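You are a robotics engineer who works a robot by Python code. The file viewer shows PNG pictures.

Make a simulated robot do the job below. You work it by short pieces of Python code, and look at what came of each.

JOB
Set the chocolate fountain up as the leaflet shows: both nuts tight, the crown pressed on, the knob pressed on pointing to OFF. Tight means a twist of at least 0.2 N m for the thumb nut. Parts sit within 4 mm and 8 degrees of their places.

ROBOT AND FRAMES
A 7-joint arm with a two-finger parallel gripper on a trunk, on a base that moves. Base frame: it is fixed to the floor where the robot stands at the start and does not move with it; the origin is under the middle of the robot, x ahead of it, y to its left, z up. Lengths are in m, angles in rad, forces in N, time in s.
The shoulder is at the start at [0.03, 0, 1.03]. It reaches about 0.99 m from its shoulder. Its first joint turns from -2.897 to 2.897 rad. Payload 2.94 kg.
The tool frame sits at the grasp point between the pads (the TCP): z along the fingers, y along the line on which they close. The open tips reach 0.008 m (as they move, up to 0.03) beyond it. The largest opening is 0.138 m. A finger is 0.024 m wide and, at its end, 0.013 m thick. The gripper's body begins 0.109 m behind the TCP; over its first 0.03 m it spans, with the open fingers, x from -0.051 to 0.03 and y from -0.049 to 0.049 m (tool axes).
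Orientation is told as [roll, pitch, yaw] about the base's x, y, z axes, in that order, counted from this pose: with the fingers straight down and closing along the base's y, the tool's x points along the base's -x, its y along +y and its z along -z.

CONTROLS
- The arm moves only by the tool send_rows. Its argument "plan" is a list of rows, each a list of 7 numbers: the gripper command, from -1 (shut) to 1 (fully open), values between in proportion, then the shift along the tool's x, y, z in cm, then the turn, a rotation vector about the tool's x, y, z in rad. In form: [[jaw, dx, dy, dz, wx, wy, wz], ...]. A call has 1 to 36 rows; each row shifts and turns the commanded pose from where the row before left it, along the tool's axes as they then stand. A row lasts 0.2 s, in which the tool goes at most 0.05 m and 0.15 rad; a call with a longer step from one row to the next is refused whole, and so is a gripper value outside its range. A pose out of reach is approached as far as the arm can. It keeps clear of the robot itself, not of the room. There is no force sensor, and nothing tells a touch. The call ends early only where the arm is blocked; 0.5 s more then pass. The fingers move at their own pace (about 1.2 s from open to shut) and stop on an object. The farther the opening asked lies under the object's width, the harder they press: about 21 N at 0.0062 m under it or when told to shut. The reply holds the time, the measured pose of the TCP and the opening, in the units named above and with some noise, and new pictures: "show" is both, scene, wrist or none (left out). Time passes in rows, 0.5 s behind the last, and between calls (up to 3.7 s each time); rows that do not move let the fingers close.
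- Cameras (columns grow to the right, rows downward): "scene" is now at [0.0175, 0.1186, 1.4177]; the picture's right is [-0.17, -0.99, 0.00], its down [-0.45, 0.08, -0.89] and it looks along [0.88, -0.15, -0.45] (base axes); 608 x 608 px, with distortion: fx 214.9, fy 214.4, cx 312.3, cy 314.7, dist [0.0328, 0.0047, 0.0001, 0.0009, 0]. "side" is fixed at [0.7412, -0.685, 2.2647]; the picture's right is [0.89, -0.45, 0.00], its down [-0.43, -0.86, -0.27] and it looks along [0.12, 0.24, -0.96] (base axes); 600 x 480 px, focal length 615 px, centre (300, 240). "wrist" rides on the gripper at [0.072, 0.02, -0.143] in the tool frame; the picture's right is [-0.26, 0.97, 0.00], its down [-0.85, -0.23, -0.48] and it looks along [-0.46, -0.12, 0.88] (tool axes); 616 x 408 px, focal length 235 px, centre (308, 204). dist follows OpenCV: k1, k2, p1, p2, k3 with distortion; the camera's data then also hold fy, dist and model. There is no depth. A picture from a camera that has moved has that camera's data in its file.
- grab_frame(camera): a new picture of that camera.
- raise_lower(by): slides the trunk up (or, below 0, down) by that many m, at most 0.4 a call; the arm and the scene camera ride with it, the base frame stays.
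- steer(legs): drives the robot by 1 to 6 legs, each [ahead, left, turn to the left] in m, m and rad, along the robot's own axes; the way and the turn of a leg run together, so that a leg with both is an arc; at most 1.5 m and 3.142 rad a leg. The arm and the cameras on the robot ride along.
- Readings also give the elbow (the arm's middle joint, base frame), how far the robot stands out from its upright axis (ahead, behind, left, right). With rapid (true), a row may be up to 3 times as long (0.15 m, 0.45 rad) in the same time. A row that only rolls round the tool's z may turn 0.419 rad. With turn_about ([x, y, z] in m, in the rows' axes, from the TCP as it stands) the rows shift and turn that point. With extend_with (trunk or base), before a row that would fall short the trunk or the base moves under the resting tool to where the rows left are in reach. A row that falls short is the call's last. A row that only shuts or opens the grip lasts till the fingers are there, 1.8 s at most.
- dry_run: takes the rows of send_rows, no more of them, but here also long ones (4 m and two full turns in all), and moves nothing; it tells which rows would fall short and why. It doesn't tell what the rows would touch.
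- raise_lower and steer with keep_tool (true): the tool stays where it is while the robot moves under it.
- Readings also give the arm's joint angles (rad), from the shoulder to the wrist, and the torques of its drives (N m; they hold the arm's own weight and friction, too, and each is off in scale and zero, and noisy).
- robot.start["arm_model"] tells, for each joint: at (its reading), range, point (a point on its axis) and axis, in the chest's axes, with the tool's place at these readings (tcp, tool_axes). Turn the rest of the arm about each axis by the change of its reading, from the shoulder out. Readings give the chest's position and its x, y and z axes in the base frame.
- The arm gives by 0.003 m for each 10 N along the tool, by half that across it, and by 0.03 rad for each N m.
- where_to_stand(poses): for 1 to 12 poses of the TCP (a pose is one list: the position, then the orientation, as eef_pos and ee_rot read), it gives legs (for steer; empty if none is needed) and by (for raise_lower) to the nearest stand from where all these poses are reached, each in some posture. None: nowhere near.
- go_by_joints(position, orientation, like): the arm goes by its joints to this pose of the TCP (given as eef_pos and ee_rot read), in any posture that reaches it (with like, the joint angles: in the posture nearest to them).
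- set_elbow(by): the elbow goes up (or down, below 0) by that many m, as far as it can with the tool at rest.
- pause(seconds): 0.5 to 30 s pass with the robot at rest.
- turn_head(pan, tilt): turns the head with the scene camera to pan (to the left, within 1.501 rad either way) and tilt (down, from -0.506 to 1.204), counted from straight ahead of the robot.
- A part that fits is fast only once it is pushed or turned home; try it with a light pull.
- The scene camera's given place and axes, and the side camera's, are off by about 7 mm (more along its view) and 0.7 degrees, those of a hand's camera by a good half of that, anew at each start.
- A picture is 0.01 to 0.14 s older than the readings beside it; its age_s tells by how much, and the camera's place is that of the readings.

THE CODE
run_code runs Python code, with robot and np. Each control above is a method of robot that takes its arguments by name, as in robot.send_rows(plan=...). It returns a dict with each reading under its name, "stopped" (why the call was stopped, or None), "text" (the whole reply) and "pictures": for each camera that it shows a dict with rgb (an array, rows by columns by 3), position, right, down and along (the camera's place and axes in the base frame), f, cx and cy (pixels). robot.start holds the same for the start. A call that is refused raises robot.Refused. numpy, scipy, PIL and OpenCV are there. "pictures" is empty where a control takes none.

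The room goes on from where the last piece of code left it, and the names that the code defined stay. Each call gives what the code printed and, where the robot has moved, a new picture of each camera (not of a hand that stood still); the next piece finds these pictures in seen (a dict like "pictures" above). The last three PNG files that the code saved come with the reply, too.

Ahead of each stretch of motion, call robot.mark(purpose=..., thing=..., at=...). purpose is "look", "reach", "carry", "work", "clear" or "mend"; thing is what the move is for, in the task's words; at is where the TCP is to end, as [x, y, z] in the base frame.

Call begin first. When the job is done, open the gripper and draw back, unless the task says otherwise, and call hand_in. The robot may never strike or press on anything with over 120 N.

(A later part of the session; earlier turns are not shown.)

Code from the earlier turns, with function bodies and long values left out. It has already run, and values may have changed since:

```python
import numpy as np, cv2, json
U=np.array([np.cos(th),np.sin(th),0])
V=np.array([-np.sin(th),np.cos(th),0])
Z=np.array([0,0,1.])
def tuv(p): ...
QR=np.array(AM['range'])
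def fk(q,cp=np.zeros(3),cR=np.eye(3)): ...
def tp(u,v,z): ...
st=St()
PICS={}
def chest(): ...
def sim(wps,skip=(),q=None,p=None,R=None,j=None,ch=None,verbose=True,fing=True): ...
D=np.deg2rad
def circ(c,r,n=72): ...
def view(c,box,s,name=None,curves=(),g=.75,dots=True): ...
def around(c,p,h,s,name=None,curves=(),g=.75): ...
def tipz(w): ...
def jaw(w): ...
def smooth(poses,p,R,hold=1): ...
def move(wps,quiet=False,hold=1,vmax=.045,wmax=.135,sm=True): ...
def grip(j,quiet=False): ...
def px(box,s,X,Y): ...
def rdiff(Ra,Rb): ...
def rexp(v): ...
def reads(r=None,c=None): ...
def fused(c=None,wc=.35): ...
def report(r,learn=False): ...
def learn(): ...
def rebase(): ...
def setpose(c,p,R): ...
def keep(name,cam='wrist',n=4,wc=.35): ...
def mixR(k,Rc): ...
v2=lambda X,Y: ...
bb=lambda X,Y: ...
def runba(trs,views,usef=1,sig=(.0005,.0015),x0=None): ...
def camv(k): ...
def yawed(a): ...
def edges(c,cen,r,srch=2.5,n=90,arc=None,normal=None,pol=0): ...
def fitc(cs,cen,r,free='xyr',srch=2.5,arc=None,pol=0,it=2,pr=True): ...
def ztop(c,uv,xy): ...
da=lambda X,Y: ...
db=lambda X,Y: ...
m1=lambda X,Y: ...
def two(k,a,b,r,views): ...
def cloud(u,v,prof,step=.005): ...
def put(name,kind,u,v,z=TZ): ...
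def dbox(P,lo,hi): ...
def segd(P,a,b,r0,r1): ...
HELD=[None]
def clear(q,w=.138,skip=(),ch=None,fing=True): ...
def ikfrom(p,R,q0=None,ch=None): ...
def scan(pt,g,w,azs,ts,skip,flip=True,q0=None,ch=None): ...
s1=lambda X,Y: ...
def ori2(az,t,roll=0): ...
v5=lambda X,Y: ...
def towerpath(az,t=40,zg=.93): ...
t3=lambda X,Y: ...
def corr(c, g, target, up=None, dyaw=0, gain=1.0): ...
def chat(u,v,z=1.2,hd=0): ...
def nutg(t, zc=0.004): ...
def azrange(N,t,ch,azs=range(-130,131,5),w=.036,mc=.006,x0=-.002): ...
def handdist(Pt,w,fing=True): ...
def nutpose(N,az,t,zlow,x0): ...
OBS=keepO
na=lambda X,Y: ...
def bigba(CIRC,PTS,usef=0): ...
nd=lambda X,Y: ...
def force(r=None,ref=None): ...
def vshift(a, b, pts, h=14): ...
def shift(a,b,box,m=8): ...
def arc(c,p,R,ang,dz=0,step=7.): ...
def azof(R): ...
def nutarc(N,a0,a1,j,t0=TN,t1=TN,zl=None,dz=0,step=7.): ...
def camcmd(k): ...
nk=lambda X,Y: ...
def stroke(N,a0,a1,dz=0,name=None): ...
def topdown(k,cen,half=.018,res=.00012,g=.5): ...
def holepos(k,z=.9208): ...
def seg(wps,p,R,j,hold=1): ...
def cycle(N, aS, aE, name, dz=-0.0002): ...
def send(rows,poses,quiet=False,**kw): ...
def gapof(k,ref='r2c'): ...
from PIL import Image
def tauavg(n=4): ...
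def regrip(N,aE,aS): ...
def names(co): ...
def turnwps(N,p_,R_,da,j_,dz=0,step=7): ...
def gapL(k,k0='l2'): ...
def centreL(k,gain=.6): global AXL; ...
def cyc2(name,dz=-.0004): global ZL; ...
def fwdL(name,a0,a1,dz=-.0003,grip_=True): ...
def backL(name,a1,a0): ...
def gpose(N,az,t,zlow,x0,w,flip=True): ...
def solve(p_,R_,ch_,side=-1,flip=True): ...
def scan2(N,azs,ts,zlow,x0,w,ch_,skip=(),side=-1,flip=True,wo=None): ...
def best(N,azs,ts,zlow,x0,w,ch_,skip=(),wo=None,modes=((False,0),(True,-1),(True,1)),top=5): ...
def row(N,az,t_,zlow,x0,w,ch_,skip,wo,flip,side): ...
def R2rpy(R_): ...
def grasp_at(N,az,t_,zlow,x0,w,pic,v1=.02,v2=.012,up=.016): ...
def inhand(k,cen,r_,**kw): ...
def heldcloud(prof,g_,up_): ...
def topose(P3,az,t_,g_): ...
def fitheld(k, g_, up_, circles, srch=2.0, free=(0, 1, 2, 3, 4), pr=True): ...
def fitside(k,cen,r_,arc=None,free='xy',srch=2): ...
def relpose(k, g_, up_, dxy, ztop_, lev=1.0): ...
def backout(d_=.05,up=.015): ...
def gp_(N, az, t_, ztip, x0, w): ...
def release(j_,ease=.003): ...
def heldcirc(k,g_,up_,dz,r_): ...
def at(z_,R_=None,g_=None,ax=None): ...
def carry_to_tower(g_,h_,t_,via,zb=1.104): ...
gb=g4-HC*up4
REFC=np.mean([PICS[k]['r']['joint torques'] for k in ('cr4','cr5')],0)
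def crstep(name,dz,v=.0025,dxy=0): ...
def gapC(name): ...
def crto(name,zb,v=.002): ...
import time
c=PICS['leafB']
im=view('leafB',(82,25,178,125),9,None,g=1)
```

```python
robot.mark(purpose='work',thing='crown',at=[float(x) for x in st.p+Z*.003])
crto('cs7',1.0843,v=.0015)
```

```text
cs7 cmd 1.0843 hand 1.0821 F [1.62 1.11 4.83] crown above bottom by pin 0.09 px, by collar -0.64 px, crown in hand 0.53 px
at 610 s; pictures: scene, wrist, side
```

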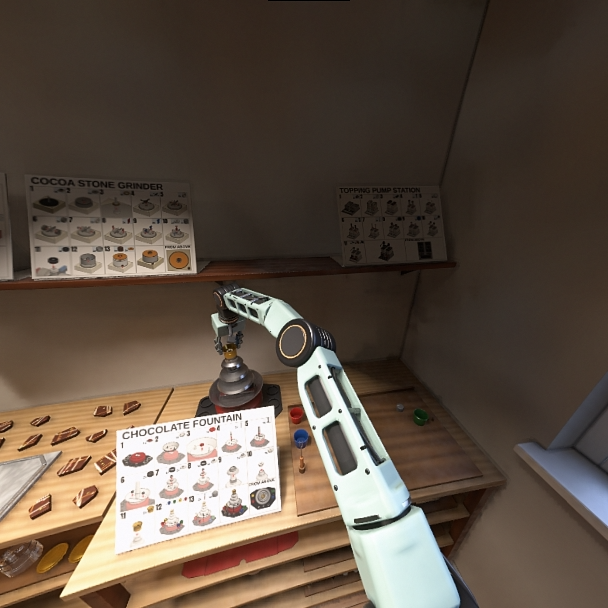

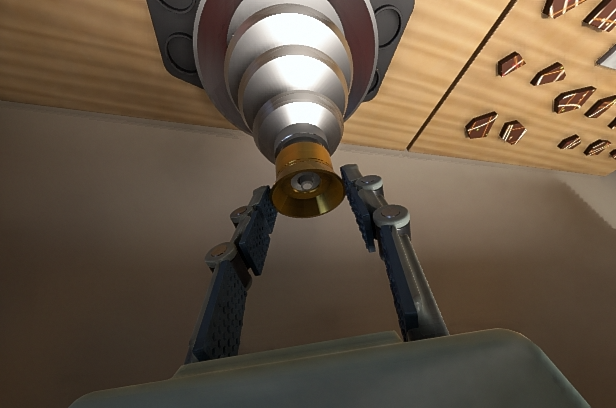

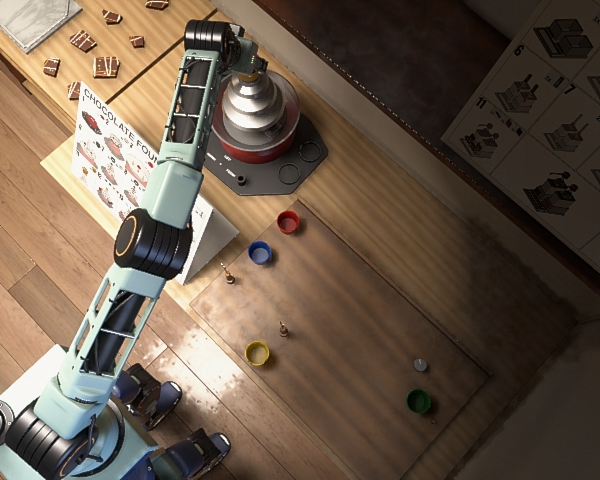

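```python
for k in ['cr5','cr6','cr7','cr8','cr9','cr10','cs0','cs1','cs2','cs3','cs4','cx0','cs5','cs6','cs7']:
    c=PICS[k];p_,R_=c['cmd'];pt,Rt=c['tool']
    print(k,'t %.1f'%c['r'].get('time',0),'cmd %.4f hand %.4f'%((p_+R_@gb)[2],(pt+Rt@gb)[2]),force(c['r'],REFC)[:3],gapC(k))
```

```text
cr5 t 0.0 cmd 1.0996 hand 1.1010 [-0.18  0.02  0.13] crown above bottom by pin -5.18 px, by collar nan px, crown in hand -0.87 px
cr6 t 0.0 cmd 1.0906 hand 1.0910 [ 1.91 -0.54  0.39] crown above bottom by pin 5.87 px, by collar 4.60 px, crown in hand -1.07 px
cr7 t 0.0 cmd 1.0826 hand 1.0850 [-0.3  -0.29 -3.57] crown above bottom by pin 0.32 px, by collar 0.35 px, crown in hand -1.52 px
cr8 t 0.0 cmd 1.0766 hand 1.0845 [ 1.17 -0.3  -8.89] crown above bottom by pin -0.05 px, by collar -0.51 px, crown in hand -1.16 px
cr9 t 0.0 cmd 1.0711 hand 1.0833 [  1.62   0.28 -13.81] crown above bottom by pin 0.01 px, by collar 0.02 px, crown in hand 0.00 px
cr10 t 0.0 cmd 1.0876 hand 1.0882 [-0.41 -1.06  0.4 ] crown above bottom by pin 5.91 px, by collar 4.67 px, crown in hand 0.24 px
cs0 t 0.0 cmd 1.0860 hand 1.0873 [ 0.26  1.25 -0.46] crown above bottom by pin 4.39 px, by collar 2.97 px, crown in hand 0.24 px
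cs1 t 0.0 cmd 1.0815 hand 1.0845 [-0.5  -0.09 -2.24] crown above bottom by pin 0.85 px, by collar 0.16 px, crown in hand 0.25 px
cs2 t 0.0 cmd 1.0795 hand 1.0824 [ 1.44 -0.14 -3.24] crown above bottom by pin -0.00 px, by collar -0.67 px, crown in hand 0.30 px
cs3 t 0.0 cmd 1.0775 hand 1.0822 [-2.45 -2.57 -7.12] crown above bottom by pin 0.00 px, by collar -0.67 px, crown in hand 0.26 px
cs4 t 0.0 cmd 1.0755 hand 1.0820 [-1.47 -1.71 -8.12] crown above bottom by pin 0.05 px, by collar -0.54 px, crown in hand 0.24 px
cx0 t 0.0 cmd 1.0755 hand 1.0820 [-1.47 -1.71 -8.12] crown above bottom by pin 0.06 px, by collar -0.54 px, crown in hand 0.24 px
cs5 t 0.0 cmd 1.0715 hand 1.0821 [ -1.47  -1.42 -11.14] crown above bottom by pin -0.01 px, by collar -0.39 px, crown in hand 0.15 px
cs6 t 0.0 cmd 1.0815 hand 1.0822 [-0.2  -0.31 -0.7 ] crown above bottom by pin -0.04 px, by collar -0.59 px, crown in hand 0.41 px
cs7 t 0.0 cmd 1.0843 hand 1.0821 [1.62 1.11 4.83] crown above bottom by pin 0.09 px, by collar -0.64 px, crown in hand 0.53 px
at 610 s; pictures: none, as the robot has not moved
```

```python
HELD[0]=None
OBS['crownf']=cloud(.9066,-.3116,[(.023,1.082),(.023,1.102),(.0295,1.122),(0.,1.122)])
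cp=np.array(st.last['chest position']);print('chest',tuv(cp),st.last['chest axes'],np.round(st.last['joint angles'],2))
print({k:st.last[k] for k in st.last if k not in('pictures','text')})
RING={'yellow':tp(.938,-.162,0),'red':tp(.858,-.165,0),'green':tp(.953,-.455,0),'blue':tp(.8735,-.4586,0)}
CUP={'red':tp(.7737,-.5543,0),'blue':tp(.6721,-.5594,0),'yellow':tp(.501,-.724,0),'green':tp(.6776,-1.0563,0)}
chA=chest()
for k in ['green','blue']:
    print(k,'place');best(RING[k],range(0,80,10),(15,20,25,30,35,40),.832,0,.053,chA,skip=(k,),wo=.068,top=6)
    print(k,'pick');best(CUP[k],range(-80,80,10),(15,20,25,30,35,40),.830,0,.053,chA,skip=(k,),wo=.075,top=6)
```

```text
chest [ 0.1429 -0.6286  1.2253] [[0.9464, 0.3231, -0.0005], [-0.3231, 0.9464, -0.0002], [0.0004, 0.0003, 1.0]] [-0.14  1.07  0.79  0.74 -0.75  1.06  0.18]
{'stopped': None, 't': 609.8, 'eef_pos': [0.9505, -0.004, 1.1364], 'ee_rot': [0.003, -0.455, 0.81], 'width': 0.0568, 'joint angles': [-0.136, 1.073, 0.792, 0.735, -0.754, 1.063, 0.176], 'joint torques': [-0.49, -24.72, 5.4, -8.75, -0.41, -1.47, -0.03], 'elbow': [0.6521, -0.3686, 1.3766], "joints allow a turn about the tool's z of": [2.967, -3.142], 'trunk travel left (down, up)': [-0.447, 0.007], 'robot x, y, heading': [0.3417, -0.5455, 0.328], 'stands out': [0.792, 0.283, 0.363, 0.283], 'chest position': [0.3414, -0.5468, 1.2253], 'chest axes': [[0.9464, 0.3231, -0.0005], [-0.3231, 0.9464, -0.0002], [0.0004, 0.0003, 1.0]], 'head pan, tilt': [-0.168, 0.469]}
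green place
 flip False 0
    t 40 az 60 [(0.019, 'motor'), (0.035, 'bowl')] [ 0.19  1.6   0.79  0.57 -0.16  0.77 -1.24]
    t 35 az 60 [(0.018, 'motor'), (0.03, 'bowl')] [ 0.1   1.6   0.68  0.44 -0.13  0.87 -1.18]
    t 35 az 50 [(0.014, 'motor'), (0.02, 'bowl')] [ 0.15  1.47  0.6   0.76 -0.14  0.6  -0.96]
    t 40 az 50 [(0.014, 'motor'), (0.026, 'bowl')] [ 0.24  1.48  0.72  0.86 -0.18  0.5  -1.02]
    t 30 az 50 [(0.013, 'motor'), (0.015, 'bowl')] [ 0.06  1.48  0.5   0.62 -0.11  0.73 -0.9 ]
    t 40 az 40 [(0.011, 'motor'), (0.016, 'bowl')] [ 0.2   1.39  0.61  1.03 -0.18  0.29 -0.77]
 flip True -1
    t 20 az 0 [(-0.011, 'bowl'), (-0.003, 'motor')] [-0.25  1.49  0.03  0.46 -0.15  0.85 -2.82]
    t 30 az 0 [(-0.011, 'bowl'), (-0.005, 'motor')] [-0.31  1.3  -0.07  0.93 -0.2   0.41 -2.68]
    t 35 az 0 [(-0.011, 'bowl'), (-0.006, 'motor')] [-0.37  1.27 -0.16  1.06 -0.2   0.24 -2.6 ]
    t 40 az 10 [(-0.011, 'bowl'), (-0.002, 'motor')] [-0.27  1.23 -0.06  1.2  -0.27  0.02 -2.78]
    t 25 az 0 [(-0.012, 'bowl'), (-0.003, 'motor')] [-0.27  1.37 -0.01  0.76 -0.18  0.6  -2.75]
    t 30 az 10 [(-0.012, 'bowl'), (-0.002, 'motor')] [-0.2   1.29  0.08  0.96 -0.24  0.37 -2.92]
 flip True 1
    t 40 az 60 [(0.019, 'motor'), (0.035, 'bowl')] [0.15 1.56 0.59 0.57 0.1  0.77 1.81]
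    t 35 az 60 [(0.018, 'motor'), (0.03, 'bowl')] [0.06 1.58 0.49 0.44 0.09 0.87 1.91]
    t 35 az 50 [(0.014, 'motor'), (0.02, 'bowl')] [0.09 1.44 0.44 0.76 0.11 0.6  2.07]
    t 40 az 50 [(0.014, 'motor'), (0.026, 'bowl')] [0.18 1.44 0.56 0.86 0.1  0.5  1.97]
    t 30 az 50 [(0.013, 'motor'), (0.015, 'bowl')] [0.01 1.46 0.34 0.62 0.11 0.73 2.16]
    t 40 az 40 [(0.011, 'motor'), (0.016, 'bowl')] [0.15 1.36 0.49 1.03 0.12 0.29 2.17]
green pick
 flip False 0
    t 40 az 40 [(0.065, 'knob'), (0.124, 'rim')] [ 1.32  1.55  0.9   0.85 -0.28  1.06 -1.7 ]
    t 35 az 40 [(0.064, 'knob'), (0.123, 'rim')] [ 1.29  1.49  0.83  0.89 -0.28  1.01 -1.65]
    t 40 az 30 [(0.064, 'knob'), (0.131, 'rim')] [ 1.42  1.48  0.9   1.09 -0.29  0.82 -1.54]
    t 30 az 40 [(0.063, 'knob'), (0.123, 'rim')] [ 1.24  1.43  0.76  0.93 -0.28  0.98 -1.59]
    t 35 az 30 [(0.063, 'knob'), (0.13, 'rim')] [ 1.36  1.42  0.82  1.1  -0.28  0.8  -1.48]
    t 20 az 40 [(0.062, 'knob'), (0.122, 'rim')] [ 1.12  1.34  0.61  0.96 -0.3   0.94 -1.47]
 flip True -1
    t 40 az -40 [(0.019, 'knob'), (0.124, 'rim')] [ 0.56  1.02 -0.17  1.81 -0.23 -0.38 -2.8 ]
    t 35 az -40 [(0.018, 'knob'), (0.123, 'rim')] [ 0.62  1.   -0.1   1.75 -0.27 -0.22 -2.82]
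    t 30 az -40 [(0.017, 'knob'), (0.123, 'rim')] [ 0.69  0.99 -0.02  1.67 -0.28 -0.05 -2.86]
    t 25 az -40 [(0.016, 'knob'), (0.122, 'rim')] [ 0.73  1.01  0.05  1.59 -0.27  0.12 -2.9 ]
    t 30 az -50 [(0.016, 'knob'), (0.118, 'rim')] [ 0.51  1.01 -0.18  1.66 -0.2  -0.03 -2.65]
    t 35 az -50 [(0.016, 'knob'), (0.118, 'rim')] [ 0.42  1.02 -0.28  1.73 -0.16 -0.18 -2.61]
 flip True 1
    t 40 az 40 [(0.065, 'knob'), (0.124, 'rim')] [ 1.26  1.49  0.7   0.85 -0.03  1.04  1.34]
    t 35 az 40 [(0.064, 'knob'), (0.123, 'rim')] [ 1.22  1.43  0.64  0.89 -0.04  1.    1.39]
    t 40 az 30 [(0.064, 'knob'), (0.131, 'rim')] [ 1.35  1.41  0.71  1.09 -0.02  0.8   1.45]
    t 30 az 40 [(0.063, 'knob'), (0.123, 'rim')] [ 1.18  1.38  0.58  0.93 -0.06  0.96  1.45]
    t 35 az 30 [(0.063, 'knob'), (0.13, 'rim')] [ 1.28  1.35  0.64  1.1  -0.02  0.78  1.52]
    t 20 az 40 [(0.062, 'knob'), (0.122, 'rim')] [ 1.05  1.3   0.45  0.96 -0.1   0.93  1.57]
blue place
 flip False 0
    t 40 az 70 [(0.046, 'motor'), (0.048, 'rim')] [ 0.4   1.48  0.86  1.02 -0.25  0.67 -1.34]
    t 30 az 70 [(0.045, 'motor'), (0.053, 'rim')] [ 0.24  1.39  0.66  0.96 -0.21  0.73 -1.22]
    t 35 az 70 [(0.045, 'motor'), (0.05, 'rim')] [ 0.32  1.43  0.76  1.   -0.23  0.69 -1.28]
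    t 20 az 70 [(0.044, 'motor'), (0.047, 'bowl')] [ 0.08  1.37  0.49  0.83 -0.2   0.86 -1.1 ]
    t 25 az 70 [(0.044, 'motor'), (0.053, 'bowl')] [ 0.16  1.37  0.57  0.9  -0.2   0.79 -1.16]
    t 15 az 70 [(0.042, 'bowl'), (0.043, 'motor')] [-0.01  1.39  0.41  0.73 -0.21  0.95 -1.05]
 flip True -1
    t 40 az 20 [(0.011, 'leaf'), (0.013, 'motor')] [-0.17  1.08  0.04  1.57 -0.36 -0.21 -2.94]
    t 35 az 10 [(0.009, 'motor'), (0.01, 'bowl')] [-0.33  1.08 -0.1   1.5  -0.25 -0.05 -2.75]
    t 30 az 10 [(0.005, 'bowl'), (0.008, 'motor')] [-0.27  1.09 -0.02  1.41 -0.26  0.12 -2.81]
    t 25 az 10 [(0.001, 'bowl'), (0.008, 'motor')] [-0.23  1.12  0.05  1.31 -0.24  0.29 -2.87]
    t 35 az 0 [(0.001, 'bowl'), (0.006, 'motor')] [-0.51  1.12 -0.28  1.47 -0.17  0.   -2.52]
    t 20 az 10 [(-0.003, 'bowl'), (0.007, 'motor')] [-0.21  1.16  0.09  1.19 -0.22  0.46 -2.92]
 flip True 1
    t 40 az 70 [(0.046, 'motor'), (0.048, 'rim')] [0.33 1.42 0.68 1.02 0.03 0.66 1.65]
    t 30 az 70 [(0.045, 'motor'), (0.053, 'rim')] [0.17 1.35 0.5  0.96 0.03 0.73 1.8 ]
    t 35 az 70 [(0.045, 'motor'), (0.05, 'rim')] [0.25 1.37 0.59 1.   0.04 0.68 1.73]
    t 20 az 70 [(0.044, 'motor'), (0.048, 'bowl')] [0.02 1.34 0.33 0.83 0.   0.85 1.95]
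    t 25 az 70 [(0.044, 'motor'), (0.053, 'bowl')] [0.09 1.33 0.41 0.9  0.02 0.78 1.88]
    t 35 az 60 [(0.039, 'motor'), (0.05, 'rim')] [0.27 1.3  0.57 1.17 0.05 0.48 1.88]
blue pick
 flip False 0
    t 15 az 70 [(0.024, 'fork1'), (0.025, 'red')] [ 0.37  0.95  0.47  1.85 -0.35  0.36 -1.  ]
    t 20 az 70 [(0.024, 'fork1'), (0.025, 'fork2')] [ 0.5   0.99  0.56  1.87 -0.36  0.32 -1.07]
    t 15 az 50 [(0.021, 'fork1'), (0.027, 'leaf')] [ 0.26  0.88  0.34  1.93 -0.25  0.21 -0.69]
    t 15 az 60 [(0.021, 'fork1'), (0.031, 'red')] [ 0.32  0.91  0.41  1.89 -0.3   0.28 -0.85]
    t 20 az 60 [(0.019, 'fork1'), (0.027, 'fork2')] [ 0.45  0.94  0.5   1.93 -0.33  0.22 -0.9 ]
    t 20 az 50 [(0.017, 'fork1'), (0.029, 'leaf')] [ 0.37  0.9   0.42  1.98 -0.28  0.12 -0.73]
 flip True -1
    t 15 az -10 [(-0.005, 'fork1'), (0.004, 'leaf')] [-0.3   0.83 -0.12  2.   -0.15  0.08 -2.59]
    t 15 az 0 [(-0.005, 'fork1'), (0.009, 'leaf')] [-0.21  0.82 -0.04  2.01 -0.22  0.06 -2.75]
    t 15 az -20 [(-0.007, 'fork1'), (0.0, 'leaf')] [-0.39  0.84 -0.19  1.98 -0.09  0.12 -2.43]
    t 15 az 10 [(-0.008, 'fork1'), (0.009, 'leaf')] [-0.1   0.82  0.04  2.01 -0.28  0.05 -2.91]
    t 15 az -40 [(-0.01, 'leaf'), (-0.004, 'fork1')] [-0.52  0.88 -0.3   1.91  0.02  0.24 -2.13]
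    t 15 az -30 [(-0.012, 'fork1'), (0.0, 'leaf')] [-0.46  0.86 -0.25  1.95 -0.04  0.17 -2.28]
 flip True 1
    t 15 az 70 [(0.024, 'fork1'), (0.025, 'red')] [ 0.29  0.92  0.36  1.85 -0.09  0.34  1.92]
    t 20 az 70 [(0.024, 'fork1'), (0.026, 'red')] [ 0.42  0.95  0.46  1.87 -0.09  0.31  1.84]
    t 25 az 70 [(0.024, 'fork1'), (0.027, 'red')] [ 0.55  1.    0.56  1.88 -0.1   0.29  1.76]
    t 30 az 70 [(0.024, 'fork1'), (0.027, 'red')] [ 0.68  1.07  0.64  1.89 -0.11  0.28  1.69]
    t 35 az 70 [(0.024, 'fork1'), (0.024, 'fork2')] [ 0.79  1.15  0.72  1.89 -0.13  0.28  1.62]
    t 15 az 50 [(0.021, 'fork1'), (0.027, 'leaf')] [0.2  0.87 0.27 1.93 0.01 0.2  2.22]
at 610 s; pictures: none, as the robot has not moved
```

```python
def cands(N,azs,ts,zlow,x0,w,ch_,skip=(),wo=None,flip=False,side=0):
    o={}
    for t_ in ts:
        L=[]
        for az in azs:
            p_,R_=gpose(N,az,t_,zlow,x0,w,flip);q_,e_=solve(p_,R_,ch_,side,flip)
            mg=np.minimum(q_-QR[:,0],QR[:,1]-q_).min()
            if e_>5e-4 or mg<.06 or q_[3]<.6: continue
            cl=sorted([(round(float(x),3),k) for k,x in clear(q_,wo or w,skip,ch_).items() if k!='table'])[:2]
            L.append((cl[0][0],az,cl[0][1],round(float(q_[3]),2)))
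        L.sort(reverse=True);o[t_]=L[:3]
    return o
print(QR.T)
t0=time.time()
for vs_ in(-.17,-.23,-.29):
    ch_=chat(.144,vs_,1.225);print('STAND',vs_)
    for nm,N_,azs,ts,wo,sk in[('yellow place',RING['yellow'],range(-70,-10,10),(30,35,40,45),.068,('yellow',)),('red place',RING['red'],range(-70,10,10),(10,15,20,25,30),.068,('red',)),('red pick',CUP['red'],range(-40,100,15),(5,10,15,20,25),.075,('red','blue'))]:
        print(' ',nm)
        for t_,L in cands(N_,azs,ts,.831,0,.053,ch_,sk,wo).items(): print('    ',t_,L)
print(time.time()-t0)
```

```text
[[-2.8623 -1.4661 -2.5656  0.0349 -2.8623 -2.0071 -3.002 ]
 [ 2.8623  2.0595  2.5656  2.5656  2.8623  2.0071  3.002 ]]
STAND -0.17
  yellow place
     30 [(0.017, -50, 'motor', 0.7), (0.013, -40, 'bowl', 0.9), (0.003, -30, 'bowl', 1.03)]
     35 [(0.017, -50, 'motor', 0.78), (0.013, -40, 'motor', 0.99), (0.008, -30, 'bowl', 1.13)]
     40 [(0.018, -50, 'motor', 0.84), (0.014, -40, 'motor', 1.05), (0.012, -30, 'motor', 1.2)]
     45 [(0.019, -50, 'motor', 0.87), (0.015, -40, 'motor', 1.1), (0.012, -30, 'motor', 1.25)]
  red place
     10 [(0.042, -70, 'bowl', 0.85), (0.036, -60, 'bowl', 0.92), (0.029, -50, 'bowl', 0.98)]
     15 [(0.048, -70, 'bowl', 0.9), (0.043, -60, 'bowl', 0.99), (0.035, -50, 'bowl', 1.07)]
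     20 [(0.051, -70, 'motor', 0.93), (0.044, -60, 'motor', 1.05), (0.037, -50, 'motor', 1.15)]
     25 [(0.051, -70, 'motor', 0.95), (0.045, -60, 'motor', 1.1), (0.037, -50, 'motor', 1.22)]
     30 [(0.051, -70, 'motor', 0.96), (0.045, -60, 'motor', 1.13), (0.038, -50, 'motor', 1.27)]
  red pick
     5 [(0.038, 5, 'leaf', 0.61), (0.027, -25, 'leaf', 0.68), (0.024, -40, 'rim', 0.68)]
     10 [(0.038, 20, 'rim', 0.72), (0.038, 5, 'leaf', 0.82), (0.024, -40, 'leaf', 0.92)]
     15 [(0.039, 20, 'rim', 0.85), (0.037, 5, 'leaf', 0.97), (0.029, 35, 'rim', 0.66)]
     20 [(0.032, 20, 'fork1', 0.94), (0.029, 35, 'rim', 0.73), (0.027, 5, 'fork1', 1.09)]
     25 [(0.03, 35, 'rim', 0.77), (0.025, 20, 'fork1', 1.02), (0.009, 5, 'fork1', 1.19)]
STAND -0.23
  yellow place
     30 [(0.013, -40, 'bowl', 0.8), (0.003, -30, 'bowl', 0.96), (-0.003, -20, 'bowl', 1.07)]
     35 [(0.017, -50, 'motor', 0.62), (0.013, -40, 'motor', 0.88), (0.008, -30, 'bowl', 1.05)]
     40 [(0.018, -50, 'motor', 0.67), (0.014, -40, 'motor', 0.94), (0.012, -30, 'motor', 1.12)]
     45 [(0.019, -50, 'motor', 0.7), (0.015, -40, 'motor', 0.99), (0.008, -30, 'leaf', 1.17)]
  red place
     10 [(0.042, -70, 'bowl', 0.78), (0.036, -60, 'bowl', 0.86), (0.029, -50, 'bowl', 0.93)]
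     15 [(0.048, -70, 'bowl', 0.81), (0.043, -60, 'bowl', 0.92), (0.035, -50, 'bowl', 1.02)]
     20 [(0.051, -70, 'motor', 0.83), (0.044, -60, 'motor', 0.97), (0.037, -50, 'motor', 1.09)]
     25 [(0.051, -70, 'motor', 0.84), (0.045, -60, 'motor', 1.01), (0.037, -50, 'motor', 1.14)]
     30 [(0.051, -70, 'motor', 0.83), (0.045, -60, 'motor', 1.03), (0.038, -50, 'motor', 1.18)]
  red pick
     5 [(0.038, 20, 'rim', 0.88), (0.038, 5, 'leaf', 0.92), (0.027, 35, 'rim', 0.84)]
     10 [(0.038, 20, 'rim', 1.01), (0.038, 5, 'leaf', 1.07), (0.028, 35, 'rim', 0.92)]
     15 [(0.039, 20, 'rim', 1.1), (0.037, 5, 'leaf', 1.19), (0.029, 35, 'rim', 0.98)]
     20 [(0.032, 20, 'fork1', 1.18), (0.029, 35, 'rim', 1.03), (0.027, 5, 'fork1', 1.29)]
     25 [(0.03, 35, 'rim', 1.07), (0.025, 20, 'fork1', 1.25), (0.023, 50, 'rim', 0.83)]
STAND -0.29
  yellow place
     30 [(0.013, -40, 'bowl', 0.61), (0.003, -30, 'bowl', 0.83), (-0.003, -20, 'bowl', 0.97)]
     35 [(0.013, -40, 'motor', 0.71), (0.008, -30, 'bowl', 0.93), (-0.001, -20, 'bowl', 1.07)]
     40 [(0.014, -40, 'motor', 0.77), (0.012, -30, 'motor', 1.0), (0.003, -20, 'bowl', 1.15)]
     45 [(0.003, -40, 'leaf', 0.82), (-0.001, -20, 'leaf', 1.21), (-0.004, -30, 'leaf', 1.05)]
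  red place
     10 [(0.042, -70, 'bowl', 0.65), (0.036, -60, 'bowl', 0.75), (0.029, -50, 'bowl', 0.83)]
     15 [(0.048, -70, 'bowl', 0.66), (0.043, -60, 'bowl', 0.8), (0.035, -50, 'bowl', 0.91)]
     20 [(0.051, -70, 'motor', 0.66), (0.044, -60, 'motor', 0.84), (0.037, -50, 'motor', 0.98)]
     25 [(0.051, -70, 'motor', 0.64), (0.045, -60, 'motor', 0.86), (0.037, -50, 'motor', 1.03)]
     30 [(0.044, -60, 'leaf', 0.87), (0.041, -70, 'leaf', 0.61), (0.038, -50, 'motor', 1.06)]
  red pick
     5 [(0.038, 20, 'rim', 1.09), (0.038, 5, 'leaf', 1.11), (0.027, 35, 'rim', 1.05)]
     10 [(0.038, 20, 'rim', 1.19), (0.038, 5, 'leaf', 1.24), (0.028, 35, 'rim', 1.13)]
     15 [(0.039, 20, 'rim', 1.28), (0.037, 5, 'leaf', 1.35), (0.029, 35, 'rim', 1.19)]
     20 [(0.032, 20, 'fork1', 1.36), (0.029, 35, 'rim', 1.24), (0.027, 5, 'fork1', 1.45)]
     25 [(0.03, 35, 'rim', 1.28), (0.025, 20, 'fork1', 1.43), (0.023, 50, 'rim', 1.09)]
19.94772505760193
at 610 s; pictures: none, as the robot has not moved
```

```python
Np=tp(.6776,-1.0563,.853)
ims=[around(k,tp(.70,-1.04,.84),60,5,None,[circ(Np,.0265),circ(tp(.7441,-1.0088,.8315),.0145,36)]) for k in('ts1','ts2','ts3')]
Image.fromarray(np.hstack(ims)).save('a.png')
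```

```text
box (np.int64(197), np.int64(-5)) s 5
box (np.int64(204), np.int64(36)) s 5
box (np.int64(204), np.int64(37)) s 5
at 610 s; pictures: a.png
```

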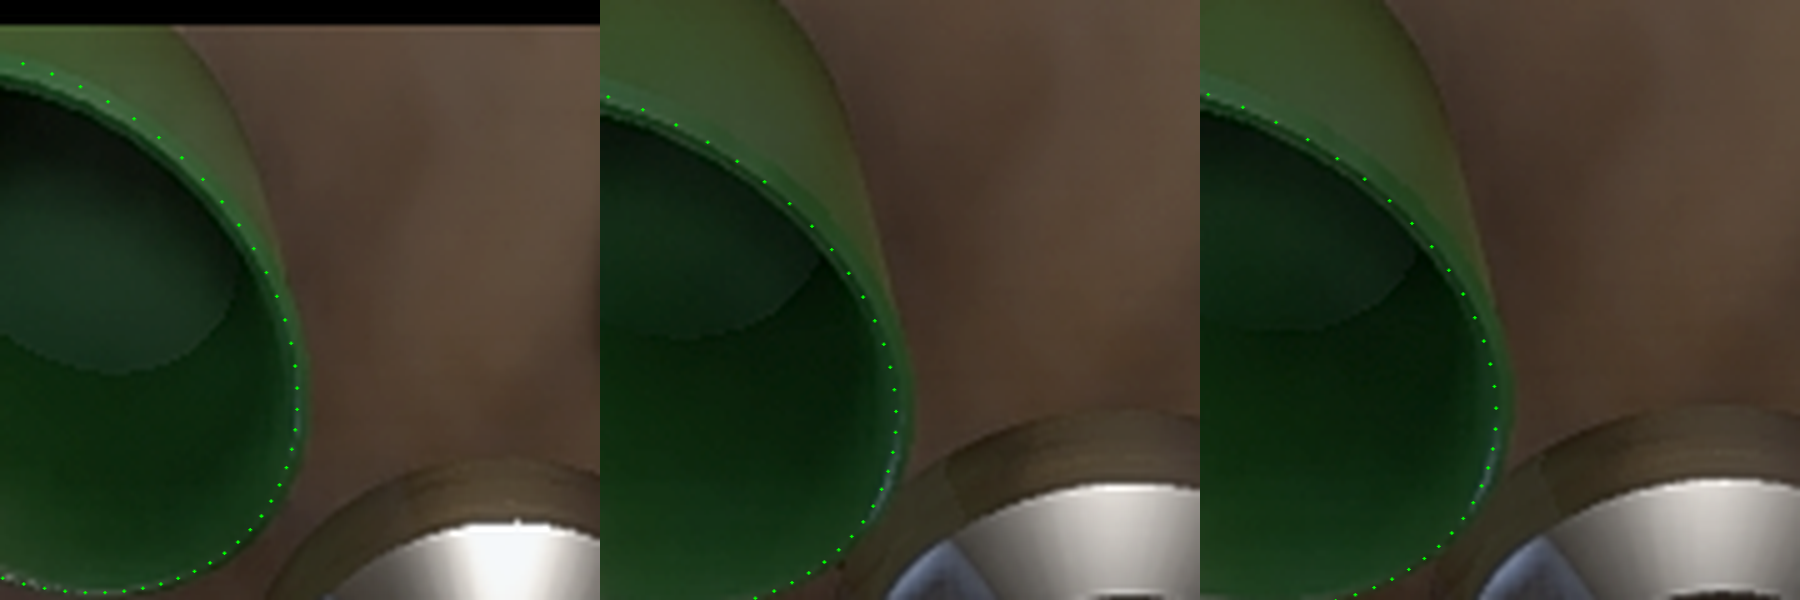

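```python
ims=[view(k,(120,0,440,260),3,None,[circ(Np,.0275),circ(tp(.7441,-1.0088,.8315),.0145,36),circ(tp(.6776,-1.0563,.811),.021,36)],g=.6) for k in('ts1','ts2')]
Image.fromarray(np.hstack(ims)).save('a.png')
ims=[view(k,(0,0,616,408),1.5,None,[],g=.6) for k in('cr1','cr3')]
Image.fromarray(np.hstack(ims)).save('b.png')
```

```text
at 610 s; pictures: a.png, b.png
```

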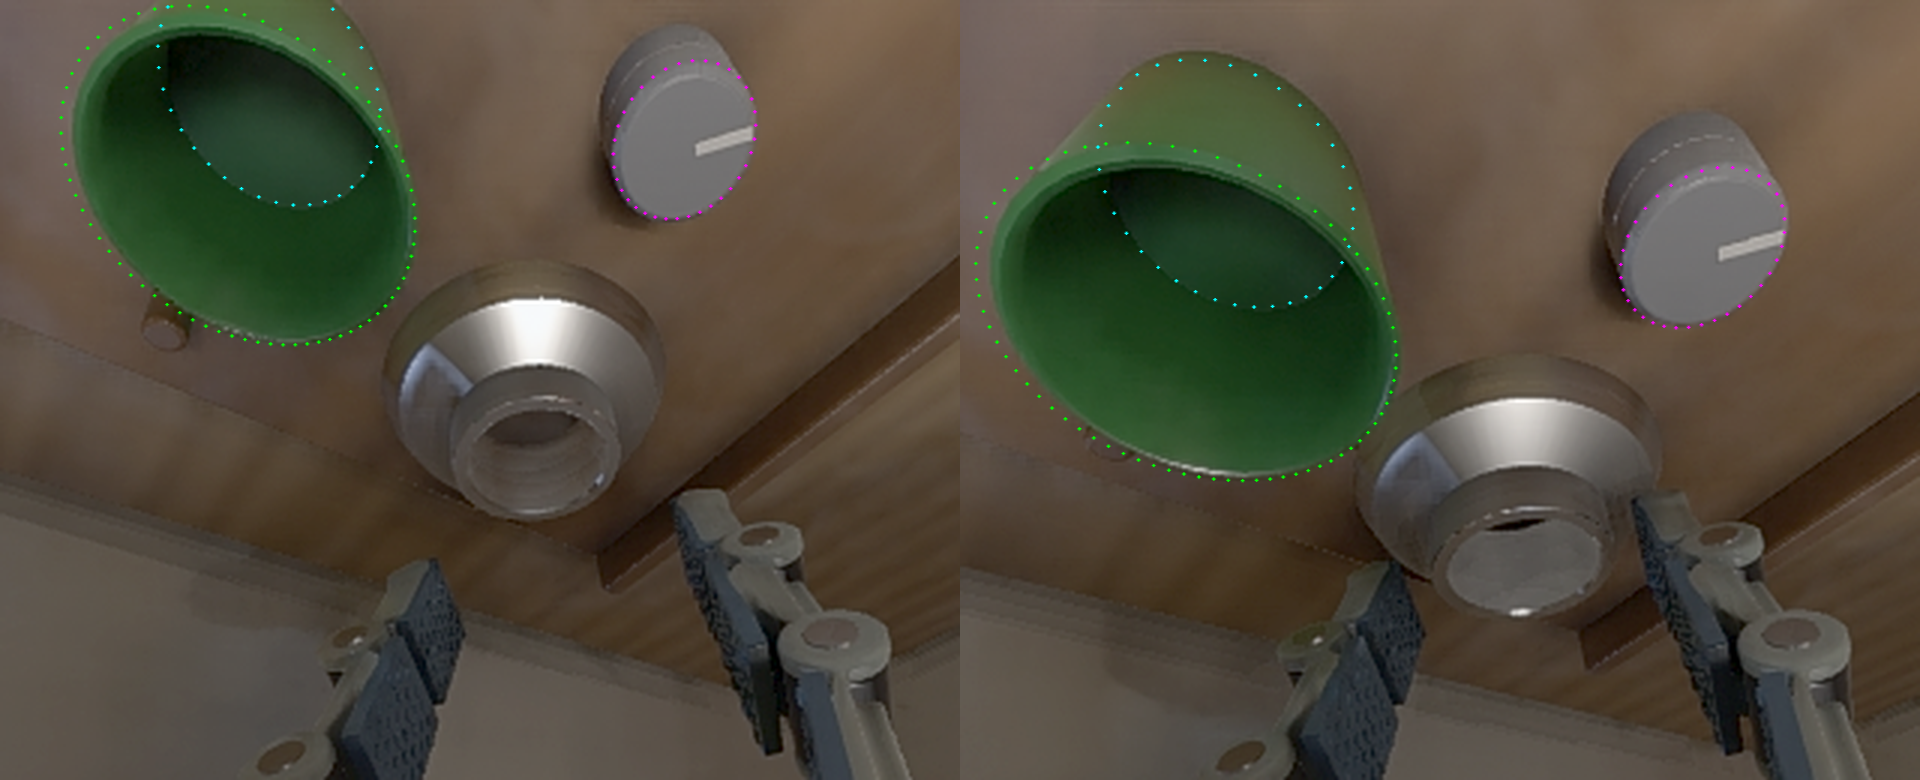

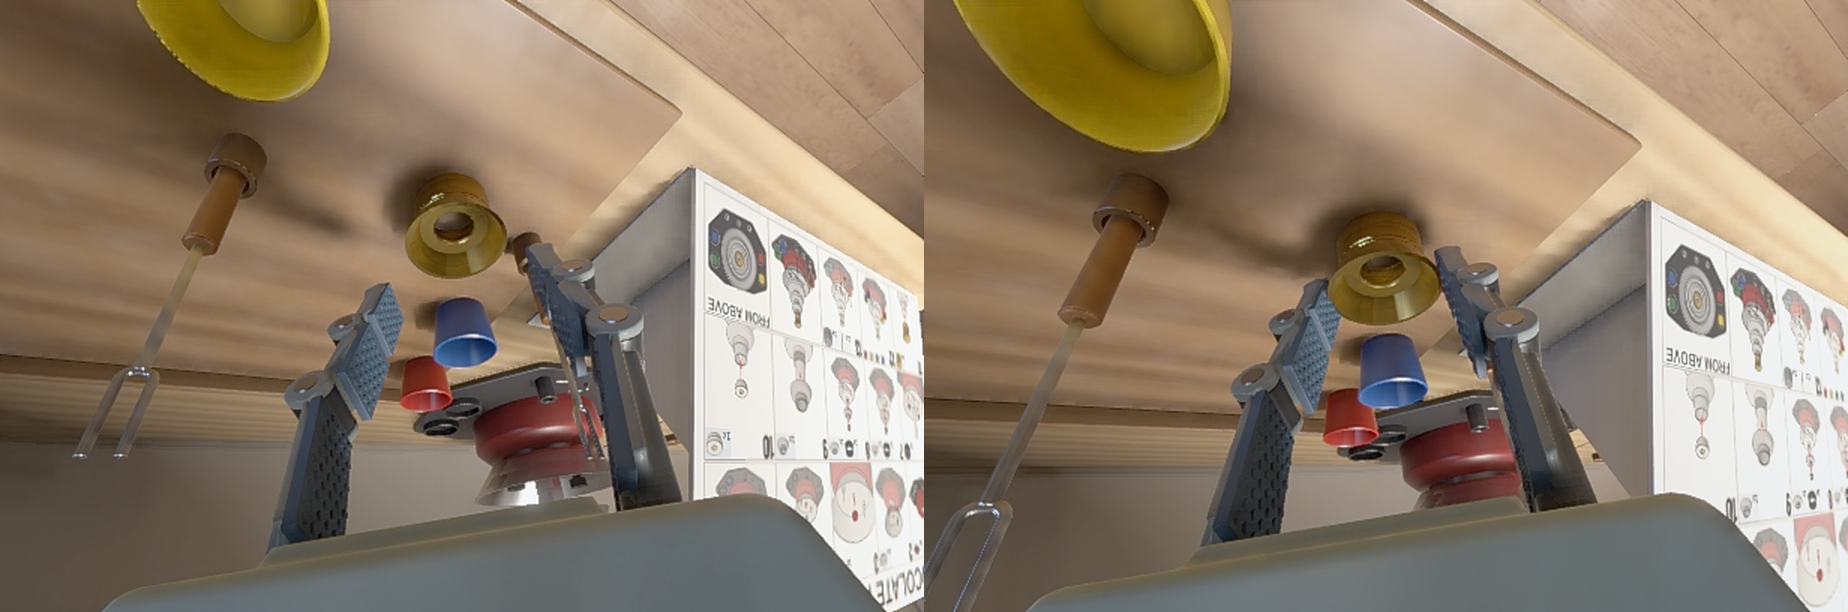

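```python
WC=.0525
def gcup(dep=.011,x0=0.): return np.array([x0,0,tipz(WC)-dep])
def cuppose(N,ztop,az,t_,dep=.011,x0=0.): return topose(N*[1,1,0]+Z*ztop,az,t_,gcup(dep,x0))
CUPPROF=[(0.0,-.042),(.0215,-.042),(.0265,0.)]
def uvec(az): return U*np.cos(D(az))+V*np.sin(D(az))
CUP['green']=tp(.678,-1.056,0)
tG=35;azG=12
pG,RG=cuppose(CUP['green'],.851,azG,tG)
print('tipz',tipz(WC),tipz(.076),tuv(pG))
b0=st.p-Z*.003
bo=b0-uvec(27)*.04+Z*.018
hovG=pG+Z*.045-uvec(azG)*.02
wpsG=[(bo,st.R,jaw(.076),.025),(tp(.80,-.47,1.13),ori2(24,28),None),(tp(.68,-.93,.99),ori2(14,34),None),(hovG,RG,None,.035)]
qG=sim(wpsG,p=b0,j=jaw(.072),skip=('crownf','capf'))
sim(wpsG[:1],p=b0,j=jaw(.072))
qG2=sim([(pG,RG,None)],q=qG,p=hovG,R=RG,j=jaw(.076))
# placing
HELD[0]=heldcloud(CUPPROF,gcup(),RG.T@Z)
for azP in(45,50,55):
    pP,RP=cuppose(RING['green'],.853,azP,tG)
    w_=[(pG+Z*.06,RG,None),(pP+Z*.07-uvec(azP+10)*.10,RP,None),(pP+Z*.02-uvec(azP+10)*.03,RP,None),(pP+Z*.012,RP,None),(pP,RP,None)]
    sim(w_,q=qG2,p=pG,R=RG,j=jaw(WC),skip=('green',))
HELD[0]=None
```

```text
tipz 0.029525531918713592 0.027204778884410065 [ 0.6676 -1.0582  0.8662]
n 40 ikerr 0.0000 q [ 1.58  1.35  1.04  1.46 -0.77  0.58 -0.8 ] limit margin 0.61 clear [((0.032, 0), 'tower'), ((0.034, 39), 'green'), ((0.044, 0), 'tierSf')]
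n 2 ikerr 0.0000 q [-0.03  0.92  0.81  1.01 -0.74  0.98  0.26] limit margin 0.85 clear [((0.009, 0), 'crownf'), ((0.027, 0), 'capf'), ((0.032, 0), 'tower'), ((0.044, 0), 'tierSf')]
n 3 ikerr 0.0000 q [ 1.5   1.44  1.    1.38 -0.8   0.54 -0.82] limit margin 0.62 clear [((0.01, 2), 'green'), ((0.046, 2), 'knob'), ((0.046, 2), 'table')]
n 39 ikerr 0.0000 q [ 0.26  1.55  1.    0.82 -0.83  0.61 -0.52] limit margin 0.51 clear [((0.008, 37), 'bowl'), ((0.014, 38), 'motor'), ((0.02, 38), 'table'), ((0.036, 5), 'knob'), ((0.037, 37), 'flange'), ((0.042, 37), 'nut1')]
n 39 ikerr 0.0000 q [ 0.25  1.6   1.08  0.73 -0.82  0.71 -0.69] limit margin 0.46 clear [((0.012, 37), 'bowl'), ((0.015, 38), 'motor'), ((0.02, 38), 'table'), ((0.036, 5), 'knob'), ((0.04, 37), 'flange'), ((0.043, 19), 'rim')]
n 39 ikerr 0.0000 q [ 0.22  1.65  1.16  0.6  -0.8   0.81 -0.86] limit margin 0.41 clear [((0.016, 37), 'bowl'), ((0.016, 38), 'motor'), ((0.02, 38), 'table'), ((0.036, 6), 'knob'), ((0.043, 18), 'rim'), ((0.043, 37), 'flange')]
at 610 s; pictures: none, as the robot has not moved
```

```python
def elb(q_,ch_=None):
    t,R_,pts,axs=fk(q_,*(ch_ or chest()));return tuv(pts[3]),tuv(pts[5])
print(elb(qG),elb(qG2))
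for k in('ts1','ts3','wc1','cr1','cr3','rh3','tm2'): print(k,np.round(PICS[k]['r']['joint angles'],2),tuv(np.array(PICS[k]['r']['elbow'])))
```

```text
(array([ 0.1991, -0.984 ,  1.2876]), array([ 0.4954, -1.0948,  1.134 ])) (array([ 0.2235, -0.9856,  1.2554]), array([ 0.515 , -1.0906,  1.089 ]))
ts1 [ 0.78  1.11  0.22  1.27 -0.6   0.29  0.46] [ 0.4161 -0.8615  1.3555]
ts3 [ 0.76  1.18  0.18  1.24 -0.6   0.23  0.48] [ 0.4273 -0.867   1.3329]
wc1 [ 0.24  0.93  0.18  1.7  -0.79  0.1   0.6 ] [ 0.4752 -0.6989  1.4165]
cr1 [ 0.6   0.69  0.39  2.41 -0.69 -0.22 -0.33] [ 0.3879 -0.7602  1.4839]
cr3 [ 0.48  0.8   0.26  2.38 -0.64 -0.32 -0.38] [ 0.4248 -0.7526  1.4566]
rh3 [ 1.16  1.07  0.74  2.24 -0.84  0.33 -1.22] [ 0.3231 -0.9216  1.3766]
tm2 [ 1.36  1.01  0.48  1.84 -0.32  0.01 -0.59] [ 0.2529 -0.9424  1.3883]
at 610 s; pictures: none, as the robot has not moved
```

```python
robot.mark(purpose='clear',thing='crown',at=[float(x) for x in bo])
release(jaw(.073),ease=-.0033)
print(st.last['width'])
robot.mark(purpose='reach',thing='green cup',at=[float(x) for x in pG])
move(wpsG)
learn()
keep('gc1')
view('gc1',(150,20,470,280),3.5,'a.png',[circ(CUP['green']+Z*.852,.0265)],g=.6);
```

```text
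0.0727
t 616.3 tcp [ 0.6471 -1.0621  0.9133] err mm [-1.   0.3  2.2] rot mrad [-4.  4.  1.] w 0.0759 
  q [1.58, 1.349, 1.051, 1.468, -0.792, 0.59, -0.791] tau [-0.43, -17.0, 9.13, -2.18, 0.12, -0.58, 0.13] chest z 1.2253
at 616 s; pictures: scene, wrist, side, a.png
```

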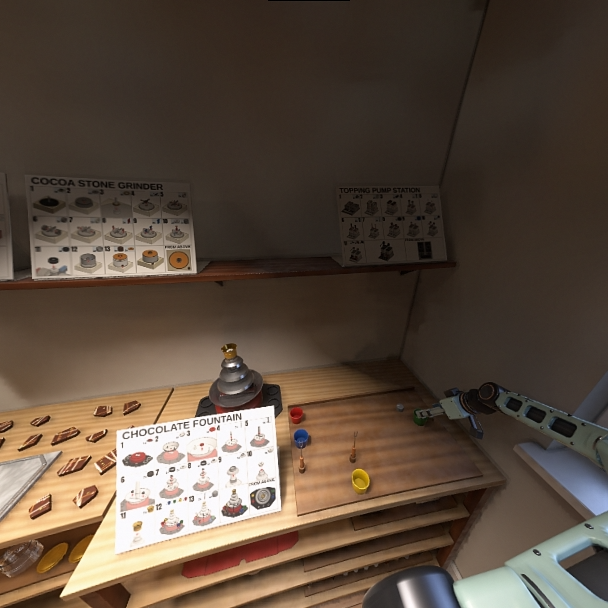

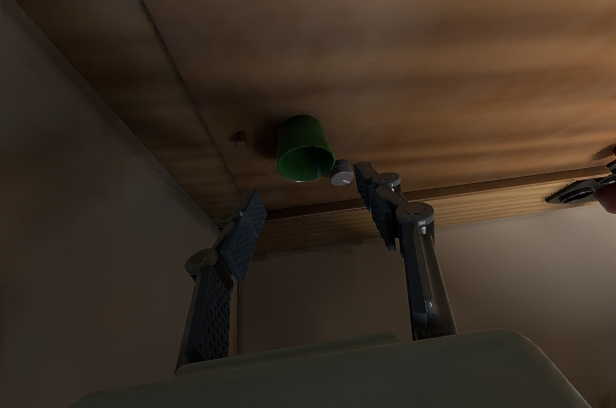

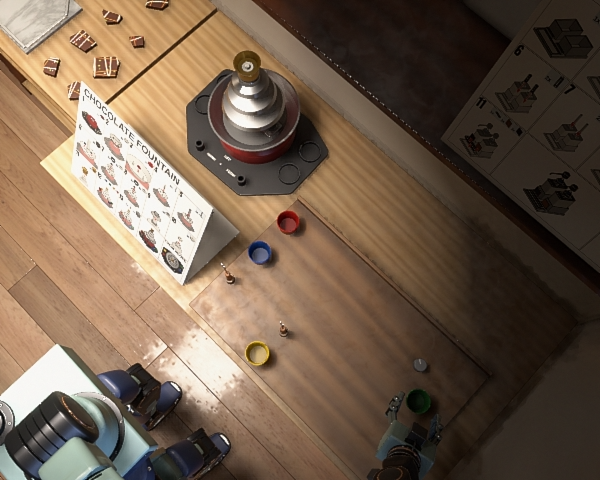

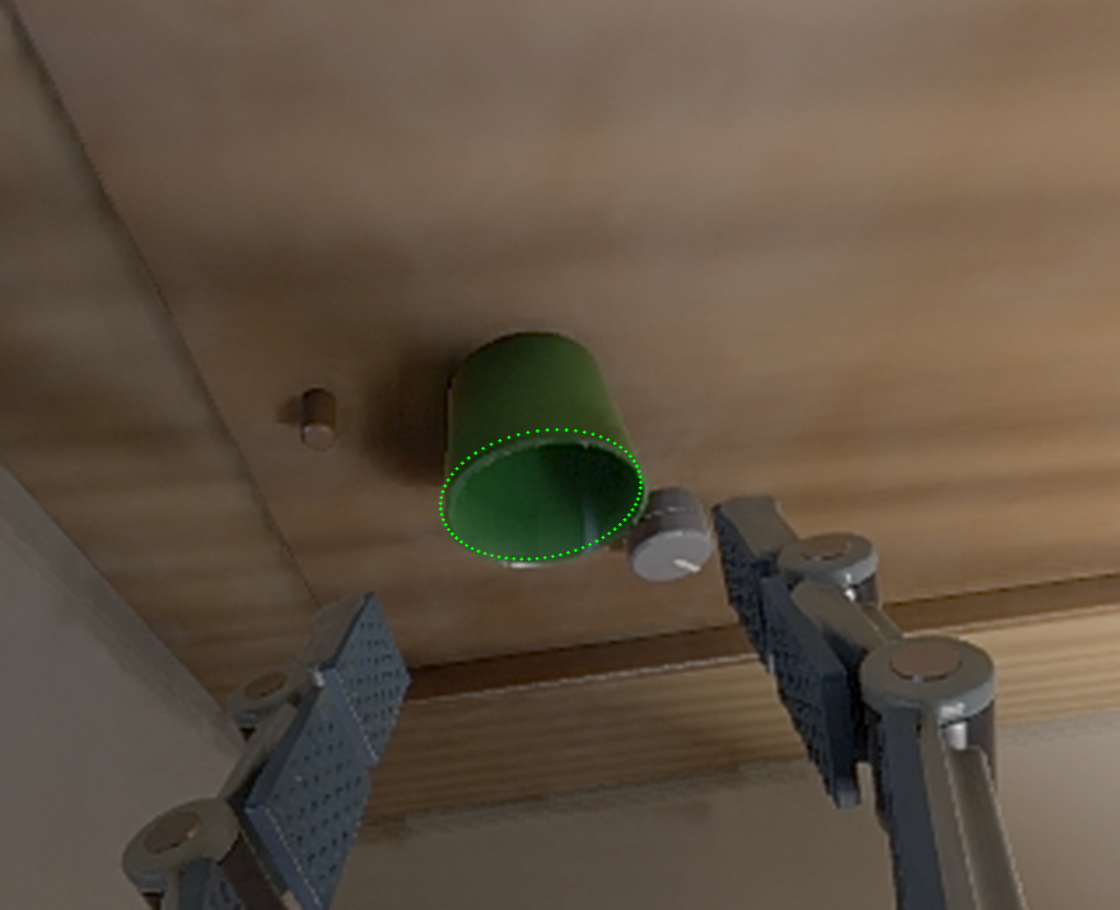

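```python
c1,r1=fitc(['gc1'],tp(.680,-1.055,.853),.0265,'xyz',srch=2.0)
c2,r2=fitc(['gc1'],tp(.680,-1.055,.8535),.0265,'xyr',srch=2.0)
c3,r3=fitc(['ts1','ts2','ts3'],tp(.678,-1.056,.852),.0265,'xyzr',srch=2.0)
around('gc1',c1,45,10,'a.png',[circ(c1,r1),circ(c2,r2),circ(c2*[1,1,0]+Z*.811,.0215)],g=.5);
```

```text
circle [ 0.6794 -1.0554  0.853 ] r 0.0265 inl 49/81
circle [ 0.6803 -1.0554  0.8535] r 0.0262 inl 39/81
circle [ 0.6781 -1.0568  0.8519] r 0.0266 inl 115/218
box (np.int64(260), np.int64(119)) s 10
at 616 s; pictures: a.png
```

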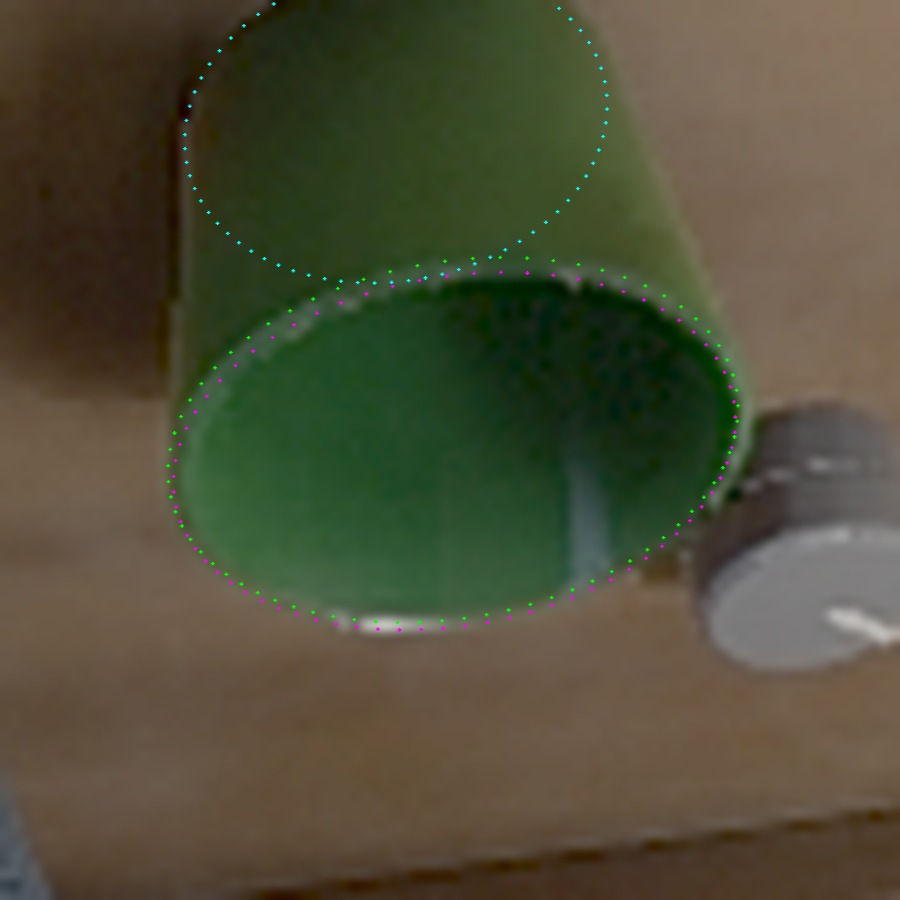

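```python
WC=.0535
def cupgrasp(N,az,t_,pic,name,ztop=.852,dep=.011,via=.018):
    p_,R_=cuppose(N,ztop,az,t_,dep);off=st.p-PICS[pic]['tool'][0]
    move([(p_+off+Z*via-uvec(az)*via*.3,R_,None,.02),(p_+off,R_,None,.012)],quiet=True)
    grip(jaw(.044));keep(name,n=6,wc=0);return p_
robot.mark(purpose='reach',thing='green cup',at=[float(x) for x in pG])
CUP['green']=tp(.6795,-1.055,0)
pG=cupgrasp(CUP['green'],azG,tG,'gc1','gc2')
view('gc2',(220,100,400,260),5,'a.png',[circ(CUP['green']+Z*.853,.027),circ(CUP['green']+Z*.811,.0215)],g=.5);
```

```text
t 618.7 tcp [ 0.669  -1.059   0.8668] err mm [-0.7 -1.7  0.9] rot mrad [5. 3. 0.] w 0.0523 
  q [1.503, 1.44, 1.012, 1.372, -0.799, 0.559, -0.815] tau [-0.29, -18.0, 9.31, -2.41, 0.24, -0.46, 0.05] chest z 1.2254
at 619 s; pictures: scene, wrist, side, a.png
```

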